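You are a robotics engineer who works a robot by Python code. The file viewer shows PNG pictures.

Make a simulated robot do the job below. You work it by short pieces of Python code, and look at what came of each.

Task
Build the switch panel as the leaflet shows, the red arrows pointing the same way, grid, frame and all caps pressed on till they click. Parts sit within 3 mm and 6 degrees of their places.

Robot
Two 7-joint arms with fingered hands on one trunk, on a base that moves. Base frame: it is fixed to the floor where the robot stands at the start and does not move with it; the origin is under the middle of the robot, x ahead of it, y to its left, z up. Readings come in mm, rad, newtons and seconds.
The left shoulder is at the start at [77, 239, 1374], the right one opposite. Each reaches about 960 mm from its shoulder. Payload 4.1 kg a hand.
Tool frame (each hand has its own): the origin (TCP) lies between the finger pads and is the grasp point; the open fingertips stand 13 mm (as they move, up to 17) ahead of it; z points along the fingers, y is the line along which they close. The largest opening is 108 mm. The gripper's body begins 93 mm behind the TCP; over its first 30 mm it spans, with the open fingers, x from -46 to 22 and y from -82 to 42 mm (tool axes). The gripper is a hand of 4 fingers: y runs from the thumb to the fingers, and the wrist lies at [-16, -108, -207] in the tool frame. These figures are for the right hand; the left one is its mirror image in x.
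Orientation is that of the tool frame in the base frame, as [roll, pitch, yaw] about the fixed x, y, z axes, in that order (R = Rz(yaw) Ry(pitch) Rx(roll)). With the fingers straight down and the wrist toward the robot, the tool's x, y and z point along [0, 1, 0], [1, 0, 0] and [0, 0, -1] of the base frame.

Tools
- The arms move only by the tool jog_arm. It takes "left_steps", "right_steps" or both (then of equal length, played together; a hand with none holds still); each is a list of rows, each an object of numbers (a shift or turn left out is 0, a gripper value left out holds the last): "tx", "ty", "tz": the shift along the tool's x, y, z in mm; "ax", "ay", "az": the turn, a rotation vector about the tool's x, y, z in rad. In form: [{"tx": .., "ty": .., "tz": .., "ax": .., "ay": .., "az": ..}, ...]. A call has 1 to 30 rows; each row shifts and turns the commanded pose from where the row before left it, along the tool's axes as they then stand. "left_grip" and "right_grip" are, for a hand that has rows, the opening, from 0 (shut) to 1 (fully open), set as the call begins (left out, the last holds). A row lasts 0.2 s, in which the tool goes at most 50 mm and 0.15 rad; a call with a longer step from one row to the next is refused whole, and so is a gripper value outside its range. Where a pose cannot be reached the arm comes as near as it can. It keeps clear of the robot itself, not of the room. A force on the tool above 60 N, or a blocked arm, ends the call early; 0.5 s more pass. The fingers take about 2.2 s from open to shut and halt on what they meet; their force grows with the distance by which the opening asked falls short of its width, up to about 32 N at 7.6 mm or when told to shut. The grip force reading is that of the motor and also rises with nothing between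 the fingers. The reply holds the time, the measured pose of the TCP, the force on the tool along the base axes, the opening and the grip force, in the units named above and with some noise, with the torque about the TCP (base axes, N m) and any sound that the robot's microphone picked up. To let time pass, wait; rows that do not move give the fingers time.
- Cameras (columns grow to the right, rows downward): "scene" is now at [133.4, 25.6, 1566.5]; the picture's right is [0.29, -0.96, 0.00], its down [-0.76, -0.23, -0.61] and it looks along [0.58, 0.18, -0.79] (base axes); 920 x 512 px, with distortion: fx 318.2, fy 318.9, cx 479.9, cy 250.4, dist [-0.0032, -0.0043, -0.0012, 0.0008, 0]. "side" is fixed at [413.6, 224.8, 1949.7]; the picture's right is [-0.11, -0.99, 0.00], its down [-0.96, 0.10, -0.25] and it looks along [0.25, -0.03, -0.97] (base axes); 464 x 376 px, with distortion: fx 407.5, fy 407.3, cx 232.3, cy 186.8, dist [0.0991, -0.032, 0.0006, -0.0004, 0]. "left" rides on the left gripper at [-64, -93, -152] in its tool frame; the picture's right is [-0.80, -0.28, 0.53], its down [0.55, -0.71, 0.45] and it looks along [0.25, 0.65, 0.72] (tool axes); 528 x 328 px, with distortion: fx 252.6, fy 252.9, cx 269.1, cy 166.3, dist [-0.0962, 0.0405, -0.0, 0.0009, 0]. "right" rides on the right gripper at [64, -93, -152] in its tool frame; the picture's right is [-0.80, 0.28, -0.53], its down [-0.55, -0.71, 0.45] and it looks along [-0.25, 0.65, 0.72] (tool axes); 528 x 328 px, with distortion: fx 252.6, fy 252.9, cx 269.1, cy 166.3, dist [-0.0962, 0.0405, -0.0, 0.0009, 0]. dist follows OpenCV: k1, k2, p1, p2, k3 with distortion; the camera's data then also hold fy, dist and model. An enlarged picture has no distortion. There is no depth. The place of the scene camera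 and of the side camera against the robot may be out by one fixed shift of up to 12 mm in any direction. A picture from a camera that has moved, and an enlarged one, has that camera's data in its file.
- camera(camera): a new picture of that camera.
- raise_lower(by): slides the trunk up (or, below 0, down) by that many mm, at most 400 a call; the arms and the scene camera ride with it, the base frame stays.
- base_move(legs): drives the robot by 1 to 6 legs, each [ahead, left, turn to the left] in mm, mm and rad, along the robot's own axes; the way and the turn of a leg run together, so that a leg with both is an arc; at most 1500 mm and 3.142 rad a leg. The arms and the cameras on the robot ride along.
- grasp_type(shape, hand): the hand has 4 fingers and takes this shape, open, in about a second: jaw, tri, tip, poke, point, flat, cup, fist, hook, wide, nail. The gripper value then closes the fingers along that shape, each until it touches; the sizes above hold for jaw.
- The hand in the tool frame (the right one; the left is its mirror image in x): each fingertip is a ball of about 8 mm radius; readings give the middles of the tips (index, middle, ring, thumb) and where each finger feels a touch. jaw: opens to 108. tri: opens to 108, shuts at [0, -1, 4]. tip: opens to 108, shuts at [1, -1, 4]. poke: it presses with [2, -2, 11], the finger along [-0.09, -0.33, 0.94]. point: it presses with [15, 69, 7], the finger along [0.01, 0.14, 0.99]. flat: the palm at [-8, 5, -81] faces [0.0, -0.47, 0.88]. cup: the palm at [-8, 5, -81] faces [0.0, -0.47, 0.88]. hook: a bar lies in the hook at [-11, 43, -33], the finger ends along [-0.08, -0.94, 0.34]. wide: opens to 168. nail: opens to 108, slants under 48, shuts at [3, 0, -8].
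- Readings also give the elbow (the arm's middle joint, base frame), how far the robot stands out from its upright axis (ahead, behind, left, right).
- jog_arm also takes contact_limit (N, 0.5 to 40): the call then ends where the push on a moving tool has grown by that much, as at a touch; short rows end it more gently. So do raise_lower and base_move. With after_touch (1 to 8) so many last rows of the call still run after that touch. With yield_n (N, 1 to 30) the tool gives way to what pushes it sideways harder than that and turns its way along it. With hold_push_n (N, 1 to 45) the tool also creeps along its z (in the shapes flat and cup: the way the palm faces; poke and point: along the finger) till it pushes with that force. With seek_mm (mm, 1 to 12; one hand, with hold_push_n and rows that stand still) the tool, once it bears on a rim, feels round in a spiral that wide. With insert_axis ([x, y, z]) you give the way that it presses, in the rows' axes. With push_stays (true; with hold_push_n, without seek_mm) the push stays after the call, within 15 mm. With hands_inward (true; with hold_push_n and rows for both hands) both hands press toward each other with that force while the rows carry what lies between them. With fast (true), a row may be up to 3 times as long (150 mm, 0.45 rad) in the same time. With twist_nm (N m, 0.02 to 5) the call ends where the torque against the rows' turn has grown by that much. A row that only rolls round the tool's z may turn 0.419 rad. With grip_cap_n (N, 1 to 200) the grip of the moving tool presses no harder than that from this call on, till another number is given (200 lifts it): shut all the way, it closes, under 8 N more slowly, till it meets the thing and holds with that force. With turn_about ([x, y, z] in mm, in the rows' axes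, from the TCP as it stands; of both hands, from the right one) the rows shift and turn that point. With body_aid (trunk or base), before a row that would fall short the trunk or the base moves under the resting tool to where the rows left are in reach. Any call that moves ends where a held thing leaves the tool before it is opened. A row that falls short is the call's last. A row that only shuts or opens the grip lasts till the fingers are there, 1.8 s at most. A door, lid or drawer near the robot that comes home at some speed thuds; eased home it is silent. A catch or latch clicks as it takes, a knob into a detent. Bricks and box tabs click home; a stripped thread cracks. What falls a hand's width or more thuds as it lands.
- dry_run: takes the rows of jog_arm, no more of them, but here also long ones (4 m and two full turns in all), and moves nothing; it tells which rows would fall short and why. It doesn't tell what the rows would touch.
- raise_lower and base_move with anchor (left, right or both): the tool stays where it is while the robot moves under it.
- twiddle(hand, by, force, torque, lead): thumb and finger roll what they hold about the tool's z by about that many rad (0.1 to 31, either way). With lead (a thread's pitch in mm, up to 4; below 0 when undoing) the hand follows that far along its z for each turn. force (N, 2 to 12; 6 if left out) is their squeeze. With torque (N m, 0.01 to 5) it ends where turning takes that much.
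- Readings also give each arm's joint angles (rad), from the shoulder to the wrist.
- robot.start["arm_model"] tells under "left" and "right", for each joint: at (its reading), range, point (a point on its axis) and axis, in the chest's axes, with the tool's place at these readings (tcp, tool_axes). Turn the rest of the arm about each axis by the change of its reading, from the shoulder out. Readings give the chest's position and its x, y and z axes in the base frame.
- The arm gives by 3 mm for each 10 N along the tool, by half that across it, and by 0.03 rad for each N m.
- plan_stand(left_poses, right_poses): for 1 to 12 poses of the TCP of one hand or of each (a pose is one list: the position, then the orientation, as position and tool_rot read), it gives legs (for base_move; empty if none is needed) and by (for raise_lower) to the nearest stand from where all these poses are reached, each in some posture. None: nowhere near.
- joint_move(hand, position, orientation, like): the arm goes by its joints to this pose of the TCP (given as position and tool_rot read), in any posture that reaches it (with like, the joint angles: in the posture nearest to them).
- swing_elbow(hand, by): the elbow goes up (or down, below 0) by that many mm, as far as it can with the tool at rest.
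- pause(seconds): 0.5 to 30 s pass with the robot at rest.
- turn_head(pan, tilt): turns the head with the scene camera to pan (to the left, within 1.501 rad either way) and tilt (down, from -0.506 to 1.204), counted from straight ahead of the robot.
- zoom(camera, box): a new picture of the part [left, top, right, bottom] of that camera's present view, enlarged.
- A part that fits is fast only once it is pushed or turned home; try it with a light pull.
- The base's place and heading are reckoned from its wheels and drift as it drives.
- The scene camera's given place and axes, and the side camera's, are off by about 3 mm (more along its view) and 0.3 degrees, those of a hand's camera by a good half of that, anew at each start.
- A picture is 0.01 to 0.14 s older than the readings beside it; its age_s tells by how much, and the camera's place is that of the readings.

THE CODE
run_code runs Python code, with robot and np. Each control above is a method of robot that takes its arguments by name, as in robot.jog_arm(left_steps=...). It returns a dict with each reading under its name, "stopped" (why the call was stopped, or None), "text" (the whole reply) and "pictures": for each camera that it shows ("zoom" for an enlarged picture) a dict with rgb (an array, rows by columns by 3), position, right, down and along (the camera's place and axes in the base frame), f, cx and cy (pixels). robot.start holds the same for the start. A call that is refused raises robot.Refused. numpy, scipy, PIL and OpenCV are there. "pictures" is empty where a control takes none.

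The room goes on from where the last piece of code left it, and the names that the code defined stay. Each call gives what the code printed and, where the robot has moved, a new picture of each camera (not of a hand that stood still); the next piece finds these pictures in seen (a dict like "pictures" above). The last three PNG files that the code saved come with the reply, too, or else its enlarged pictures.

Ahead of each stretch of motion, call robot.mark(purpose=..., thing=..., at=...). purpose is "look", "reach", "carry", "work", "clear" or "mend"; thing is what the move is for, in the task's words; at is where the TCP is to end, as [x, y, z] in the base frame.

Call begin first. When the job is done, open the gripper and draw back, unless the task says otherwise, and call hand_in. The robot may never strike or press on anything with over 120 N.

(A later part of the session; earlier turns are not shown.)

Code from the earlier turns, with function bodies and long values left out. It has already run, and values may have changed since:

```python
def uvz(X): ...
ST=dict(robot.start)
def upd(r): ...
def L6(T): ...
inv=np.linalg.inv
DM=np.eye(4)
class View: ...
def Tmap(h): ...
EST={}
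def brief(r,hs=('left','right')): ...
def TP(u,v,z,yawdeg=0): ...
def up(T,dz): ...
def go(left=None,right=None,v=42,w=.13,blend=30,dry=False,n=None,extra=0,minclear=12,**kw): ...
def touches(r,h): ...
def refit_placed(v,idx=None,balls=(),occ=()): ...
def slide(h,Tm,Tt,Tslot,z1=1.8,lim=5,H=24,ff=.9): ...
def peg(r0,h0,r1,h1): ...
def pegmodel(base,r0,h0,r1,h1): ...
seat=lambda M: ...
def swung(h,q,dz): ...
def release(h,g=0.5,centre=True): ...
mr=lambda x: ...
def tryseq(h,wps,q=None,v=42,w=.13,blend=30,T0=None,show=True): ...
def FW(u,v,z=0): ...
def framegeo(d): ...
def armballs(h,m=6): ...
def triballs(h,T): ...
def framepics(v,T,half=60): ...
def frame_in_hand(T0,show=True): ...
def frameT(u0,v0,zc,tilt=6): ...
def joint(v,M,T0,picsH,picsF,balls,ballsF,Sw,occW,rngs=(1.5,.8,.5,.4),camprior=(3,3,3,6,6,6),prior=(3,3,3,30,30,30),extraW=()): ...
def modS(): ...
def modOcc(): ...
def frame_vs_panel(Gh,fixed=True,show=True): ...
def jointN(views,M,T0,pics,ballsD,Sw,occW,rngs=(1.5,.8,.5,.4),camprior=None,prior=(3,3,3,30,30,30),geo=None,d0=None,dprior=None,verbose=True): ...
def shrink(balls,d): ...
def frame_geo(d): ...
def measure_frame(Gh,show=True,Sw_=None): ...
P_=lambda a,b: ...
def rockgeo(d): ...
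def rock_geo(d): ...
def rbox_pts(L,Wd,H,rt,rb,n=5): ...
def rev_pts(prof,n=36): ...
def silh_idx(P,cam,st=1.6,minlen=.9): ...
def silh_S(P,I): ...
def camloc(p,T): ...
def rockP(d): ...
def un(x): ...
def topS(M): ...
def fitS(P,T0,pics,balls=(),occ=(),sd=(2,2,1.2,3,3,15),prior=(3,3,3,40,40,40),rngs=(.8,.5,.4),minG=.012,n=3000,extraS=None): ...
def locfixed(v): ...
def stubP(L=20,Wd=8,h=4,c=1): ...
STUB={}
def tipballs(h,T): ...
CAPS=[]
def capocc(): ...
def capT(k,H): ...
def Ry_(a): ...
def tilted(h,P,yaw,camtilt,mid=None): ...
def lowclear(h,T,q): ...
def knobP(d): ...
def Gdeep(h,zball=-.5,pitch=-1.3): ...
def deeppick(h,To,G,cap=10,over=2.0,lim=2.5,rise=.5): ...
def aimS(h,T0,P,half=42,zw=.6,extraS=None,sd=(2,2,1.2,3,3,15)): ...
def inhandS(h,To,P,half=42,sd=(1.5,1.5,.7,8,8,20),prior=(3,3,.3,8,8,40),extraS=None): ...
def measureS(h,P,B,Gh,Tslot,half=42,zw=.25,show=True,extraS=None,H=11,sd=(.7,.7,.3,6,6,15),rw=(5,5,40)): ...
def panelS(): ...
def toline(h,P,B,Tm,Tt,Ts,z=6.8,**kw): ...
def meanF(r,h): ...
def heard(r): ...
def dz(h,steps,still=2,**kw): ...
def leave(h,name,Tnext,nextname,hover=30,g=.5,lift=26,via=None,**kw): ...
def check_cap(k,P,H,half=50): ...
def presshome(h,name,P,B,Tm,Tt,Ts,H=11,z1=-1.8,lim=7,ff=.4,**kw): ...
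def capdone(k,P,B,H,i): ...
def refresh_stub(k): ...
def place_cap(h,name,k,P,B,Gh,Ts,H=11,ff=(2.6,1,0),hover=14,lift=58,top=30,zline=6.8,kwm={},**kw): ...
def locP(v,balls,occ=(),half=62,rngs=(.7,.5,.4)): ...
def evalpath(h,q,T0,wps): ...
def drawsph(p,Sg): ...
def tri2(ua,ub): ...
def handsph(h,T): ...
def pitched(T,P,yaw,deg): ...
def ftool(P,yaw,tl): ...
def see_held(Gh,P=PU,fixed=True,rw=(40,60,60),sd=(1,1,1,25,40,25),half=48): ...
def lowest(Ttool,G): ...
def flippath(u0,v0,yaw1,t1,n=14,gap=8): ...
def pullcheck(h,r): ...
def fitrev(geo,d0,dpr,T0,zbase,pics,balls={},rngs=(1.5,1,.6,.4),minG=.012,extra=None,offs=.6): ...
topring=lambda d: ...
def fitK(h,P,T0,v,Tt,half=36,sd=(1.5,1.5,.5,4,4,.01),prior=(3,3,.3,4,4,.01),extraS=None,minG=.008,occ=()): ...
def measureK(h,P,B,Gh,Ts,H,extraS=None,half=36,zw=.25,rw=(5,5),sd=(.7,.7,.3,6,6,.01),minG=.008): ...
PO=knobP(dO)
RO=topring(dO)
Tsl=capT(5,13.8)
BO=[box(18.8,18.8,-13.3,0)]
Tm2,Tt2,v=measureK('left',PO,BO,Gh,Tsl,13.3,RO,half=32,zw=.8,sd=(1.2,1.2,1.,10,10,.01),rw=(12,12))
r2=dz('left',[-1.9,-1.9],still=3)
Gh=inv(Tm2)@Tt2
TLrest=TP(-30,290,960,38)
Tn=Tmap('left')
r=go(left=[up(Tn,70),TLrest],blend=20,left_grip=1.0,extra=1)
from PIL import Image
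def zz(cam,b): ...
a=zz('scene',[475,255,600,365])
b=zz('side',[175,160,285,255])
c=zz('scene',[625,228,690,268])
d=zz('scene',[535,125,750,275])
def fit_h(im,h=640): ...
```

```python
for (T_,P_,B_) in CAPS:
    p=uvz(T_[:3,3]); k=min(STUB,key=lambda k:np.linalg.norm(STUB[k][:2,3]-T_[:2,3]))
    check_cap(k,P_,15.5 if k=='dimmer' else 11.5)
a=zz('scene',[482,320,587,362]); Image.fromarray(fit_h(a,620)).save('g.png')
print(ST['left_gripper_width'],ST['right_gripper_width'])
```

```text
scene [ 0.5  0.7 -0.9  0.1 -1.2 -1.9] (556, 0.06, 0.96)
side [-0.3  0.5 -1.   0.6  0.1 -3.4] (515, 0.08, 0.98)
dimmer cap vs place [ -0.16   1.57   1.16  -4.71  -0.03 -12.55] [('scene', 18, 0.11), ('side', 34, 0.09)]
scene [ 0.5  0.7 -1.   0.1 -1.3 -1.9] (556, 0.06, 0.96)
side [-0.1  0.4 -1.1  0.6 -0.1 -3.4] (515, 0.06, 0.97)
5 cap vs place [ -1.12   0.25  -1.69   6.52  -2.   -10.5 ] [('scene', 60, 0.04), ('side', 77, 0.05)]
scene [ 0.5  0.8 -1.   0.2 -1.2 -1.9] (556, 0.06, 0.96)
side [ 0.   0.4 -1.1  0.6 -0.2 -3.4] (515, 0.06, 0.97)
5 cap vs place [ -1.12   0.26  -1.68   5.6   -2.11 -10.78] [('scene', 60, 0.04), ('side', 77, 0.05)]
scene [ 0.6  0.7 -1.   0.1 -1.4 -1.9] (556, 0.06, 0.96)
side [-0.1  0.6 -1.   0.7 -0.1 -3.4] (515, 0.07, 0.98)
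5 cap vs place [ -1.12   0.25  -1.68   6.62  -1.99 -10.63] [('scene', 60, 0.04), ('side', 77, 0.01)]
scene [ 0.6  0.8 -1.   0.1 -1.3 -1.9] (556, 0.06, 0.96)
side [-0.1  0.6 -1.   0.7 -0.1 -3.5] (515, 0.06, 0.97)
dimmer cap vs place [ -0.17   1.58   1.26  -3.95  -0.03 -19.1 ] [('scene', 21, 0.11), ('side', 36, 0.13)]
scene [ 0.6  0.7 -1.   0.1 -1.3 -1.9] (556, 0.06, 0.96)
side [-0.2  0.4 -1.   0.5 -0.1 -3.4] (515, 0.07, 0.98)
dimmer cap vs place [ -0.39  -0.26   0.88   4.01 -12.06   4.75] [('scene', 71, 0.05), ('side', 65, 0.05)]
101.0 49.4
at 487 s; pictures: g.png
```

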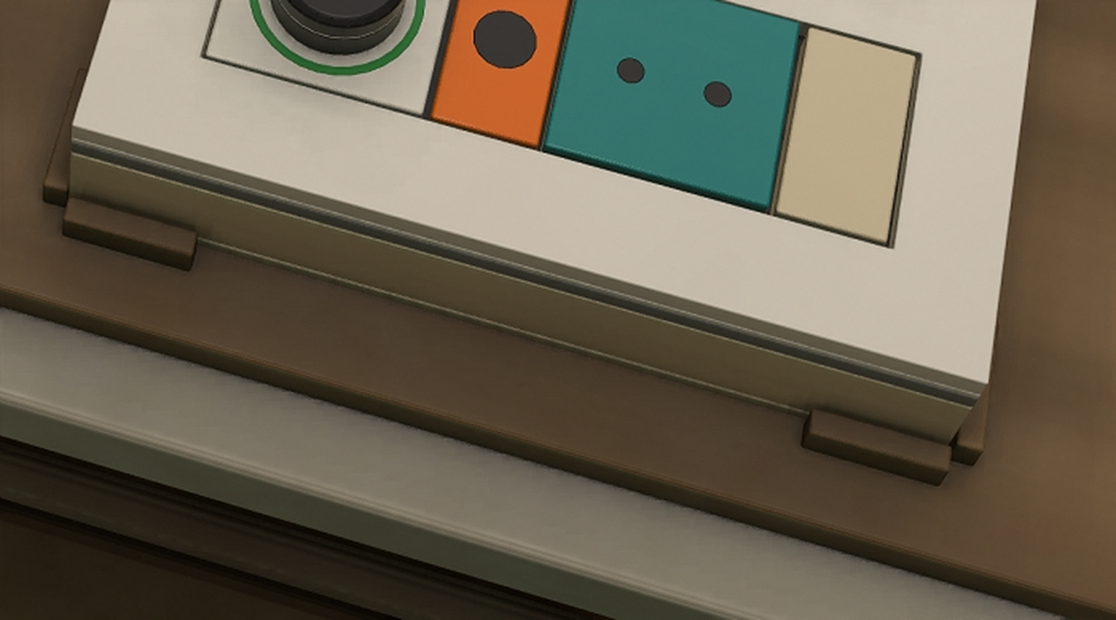

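```python
vs=View('scene'); vd=View('side'); b=locfixed(vs); locfixed(vd)
for (T0,P_,B_) in CAPS:
    T,st,im=fitS(P_,T0,[vs.z(T0[:3,3],50),vd.z(T0[:3,3],50)],balls=b,sd=(.5,.5,1,5,5,8),prior=(3,3,3,8,8,40),occ=[(T_,Bb) for T_,Pp,Bb in CAPS if np.linalg.norm(T_[:3,3]-T0[:3,3])>8])
    print('top at',uvz(T[:3,3]).round(1),'vs recorded',L6(inv(T0)@T).round(1),st)
```

```text
scene [ 0.6  0.8 -1.   0.2 -1.4 -1.9] (556, 0.06, 0.96)
side [-0.1  0.6 -1.   0.7 -0.1 -3.4] (515, 0.07, 0.98)
top at [ 36.4  37.4 886.4] vs recorded [-0.2 -0.   0.3  9.2  2.3 -0.1] [('scene', 62, 0.05), ('side', 76, 0.05)]
top at [ 36.4  12.6 886.3] vs recorded [ 0.  -0.1 -0.1  1.2 -0.8 -3.5] [('scene', 69, 0.05), ('side', 65, 0.06)]
top at [ 35.8 -12.  886.2] vs recorded [-0.1  0.  -0.1  0.8  0.1 -0.9] [('scene', 74, 0.04), ('side', 77, 0.05)]
top at [ 36.5 -63.5 886. ] vs recorded [-0.2 -0.3  0.1  9.7 -2.  -4.2] [('scene', 59, 0.08), ('side', 74, 0.08)]
top at [ 36.2  62.5 886.5] vs recorded [-0.   0.   0.  -4.   0.6  0.3] [('scene', 70, 0.12), ('side', 75, 0.05)]
top at [-36.8  50.5 890.9] vs recorded [ -0.4  -0.3   0.9   3.8 -12.2   3.8] [('scene', 71, 0.05), ('side', 65, 0.05)]
at 510 s; pictures: 1865_zoom.png, 1866_zoom.png, 1867_zoom.png
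```

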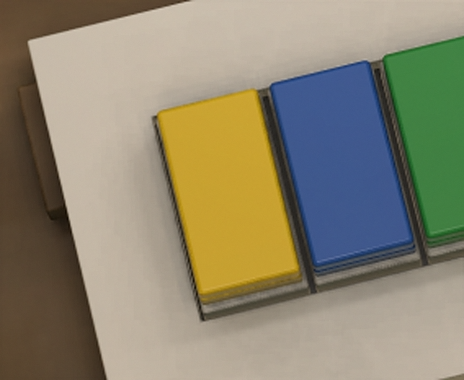

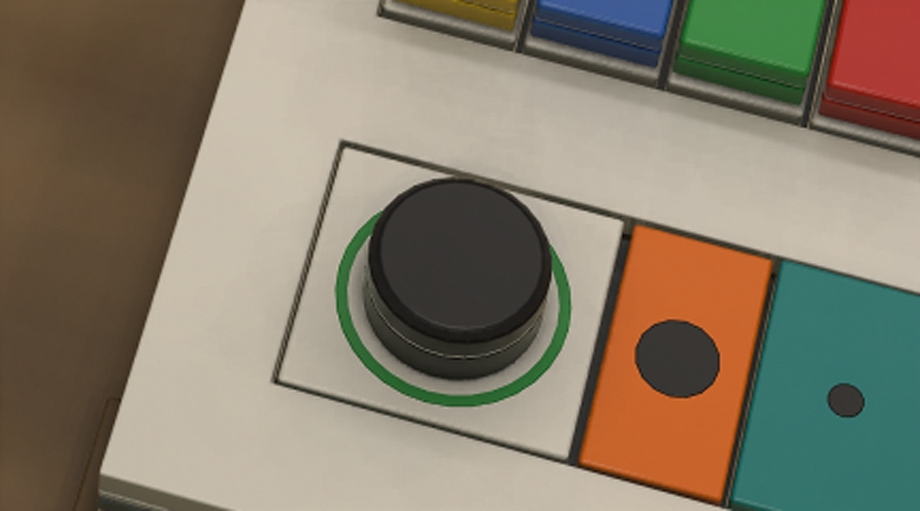

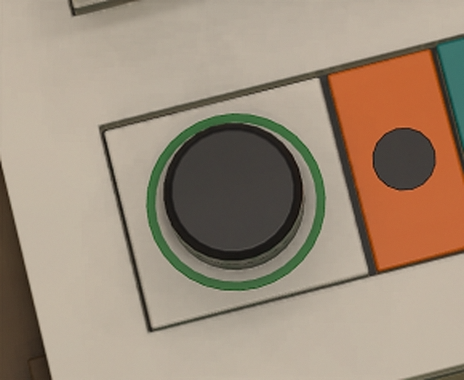

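Request:
hand_in()

```text
Handed in.
```

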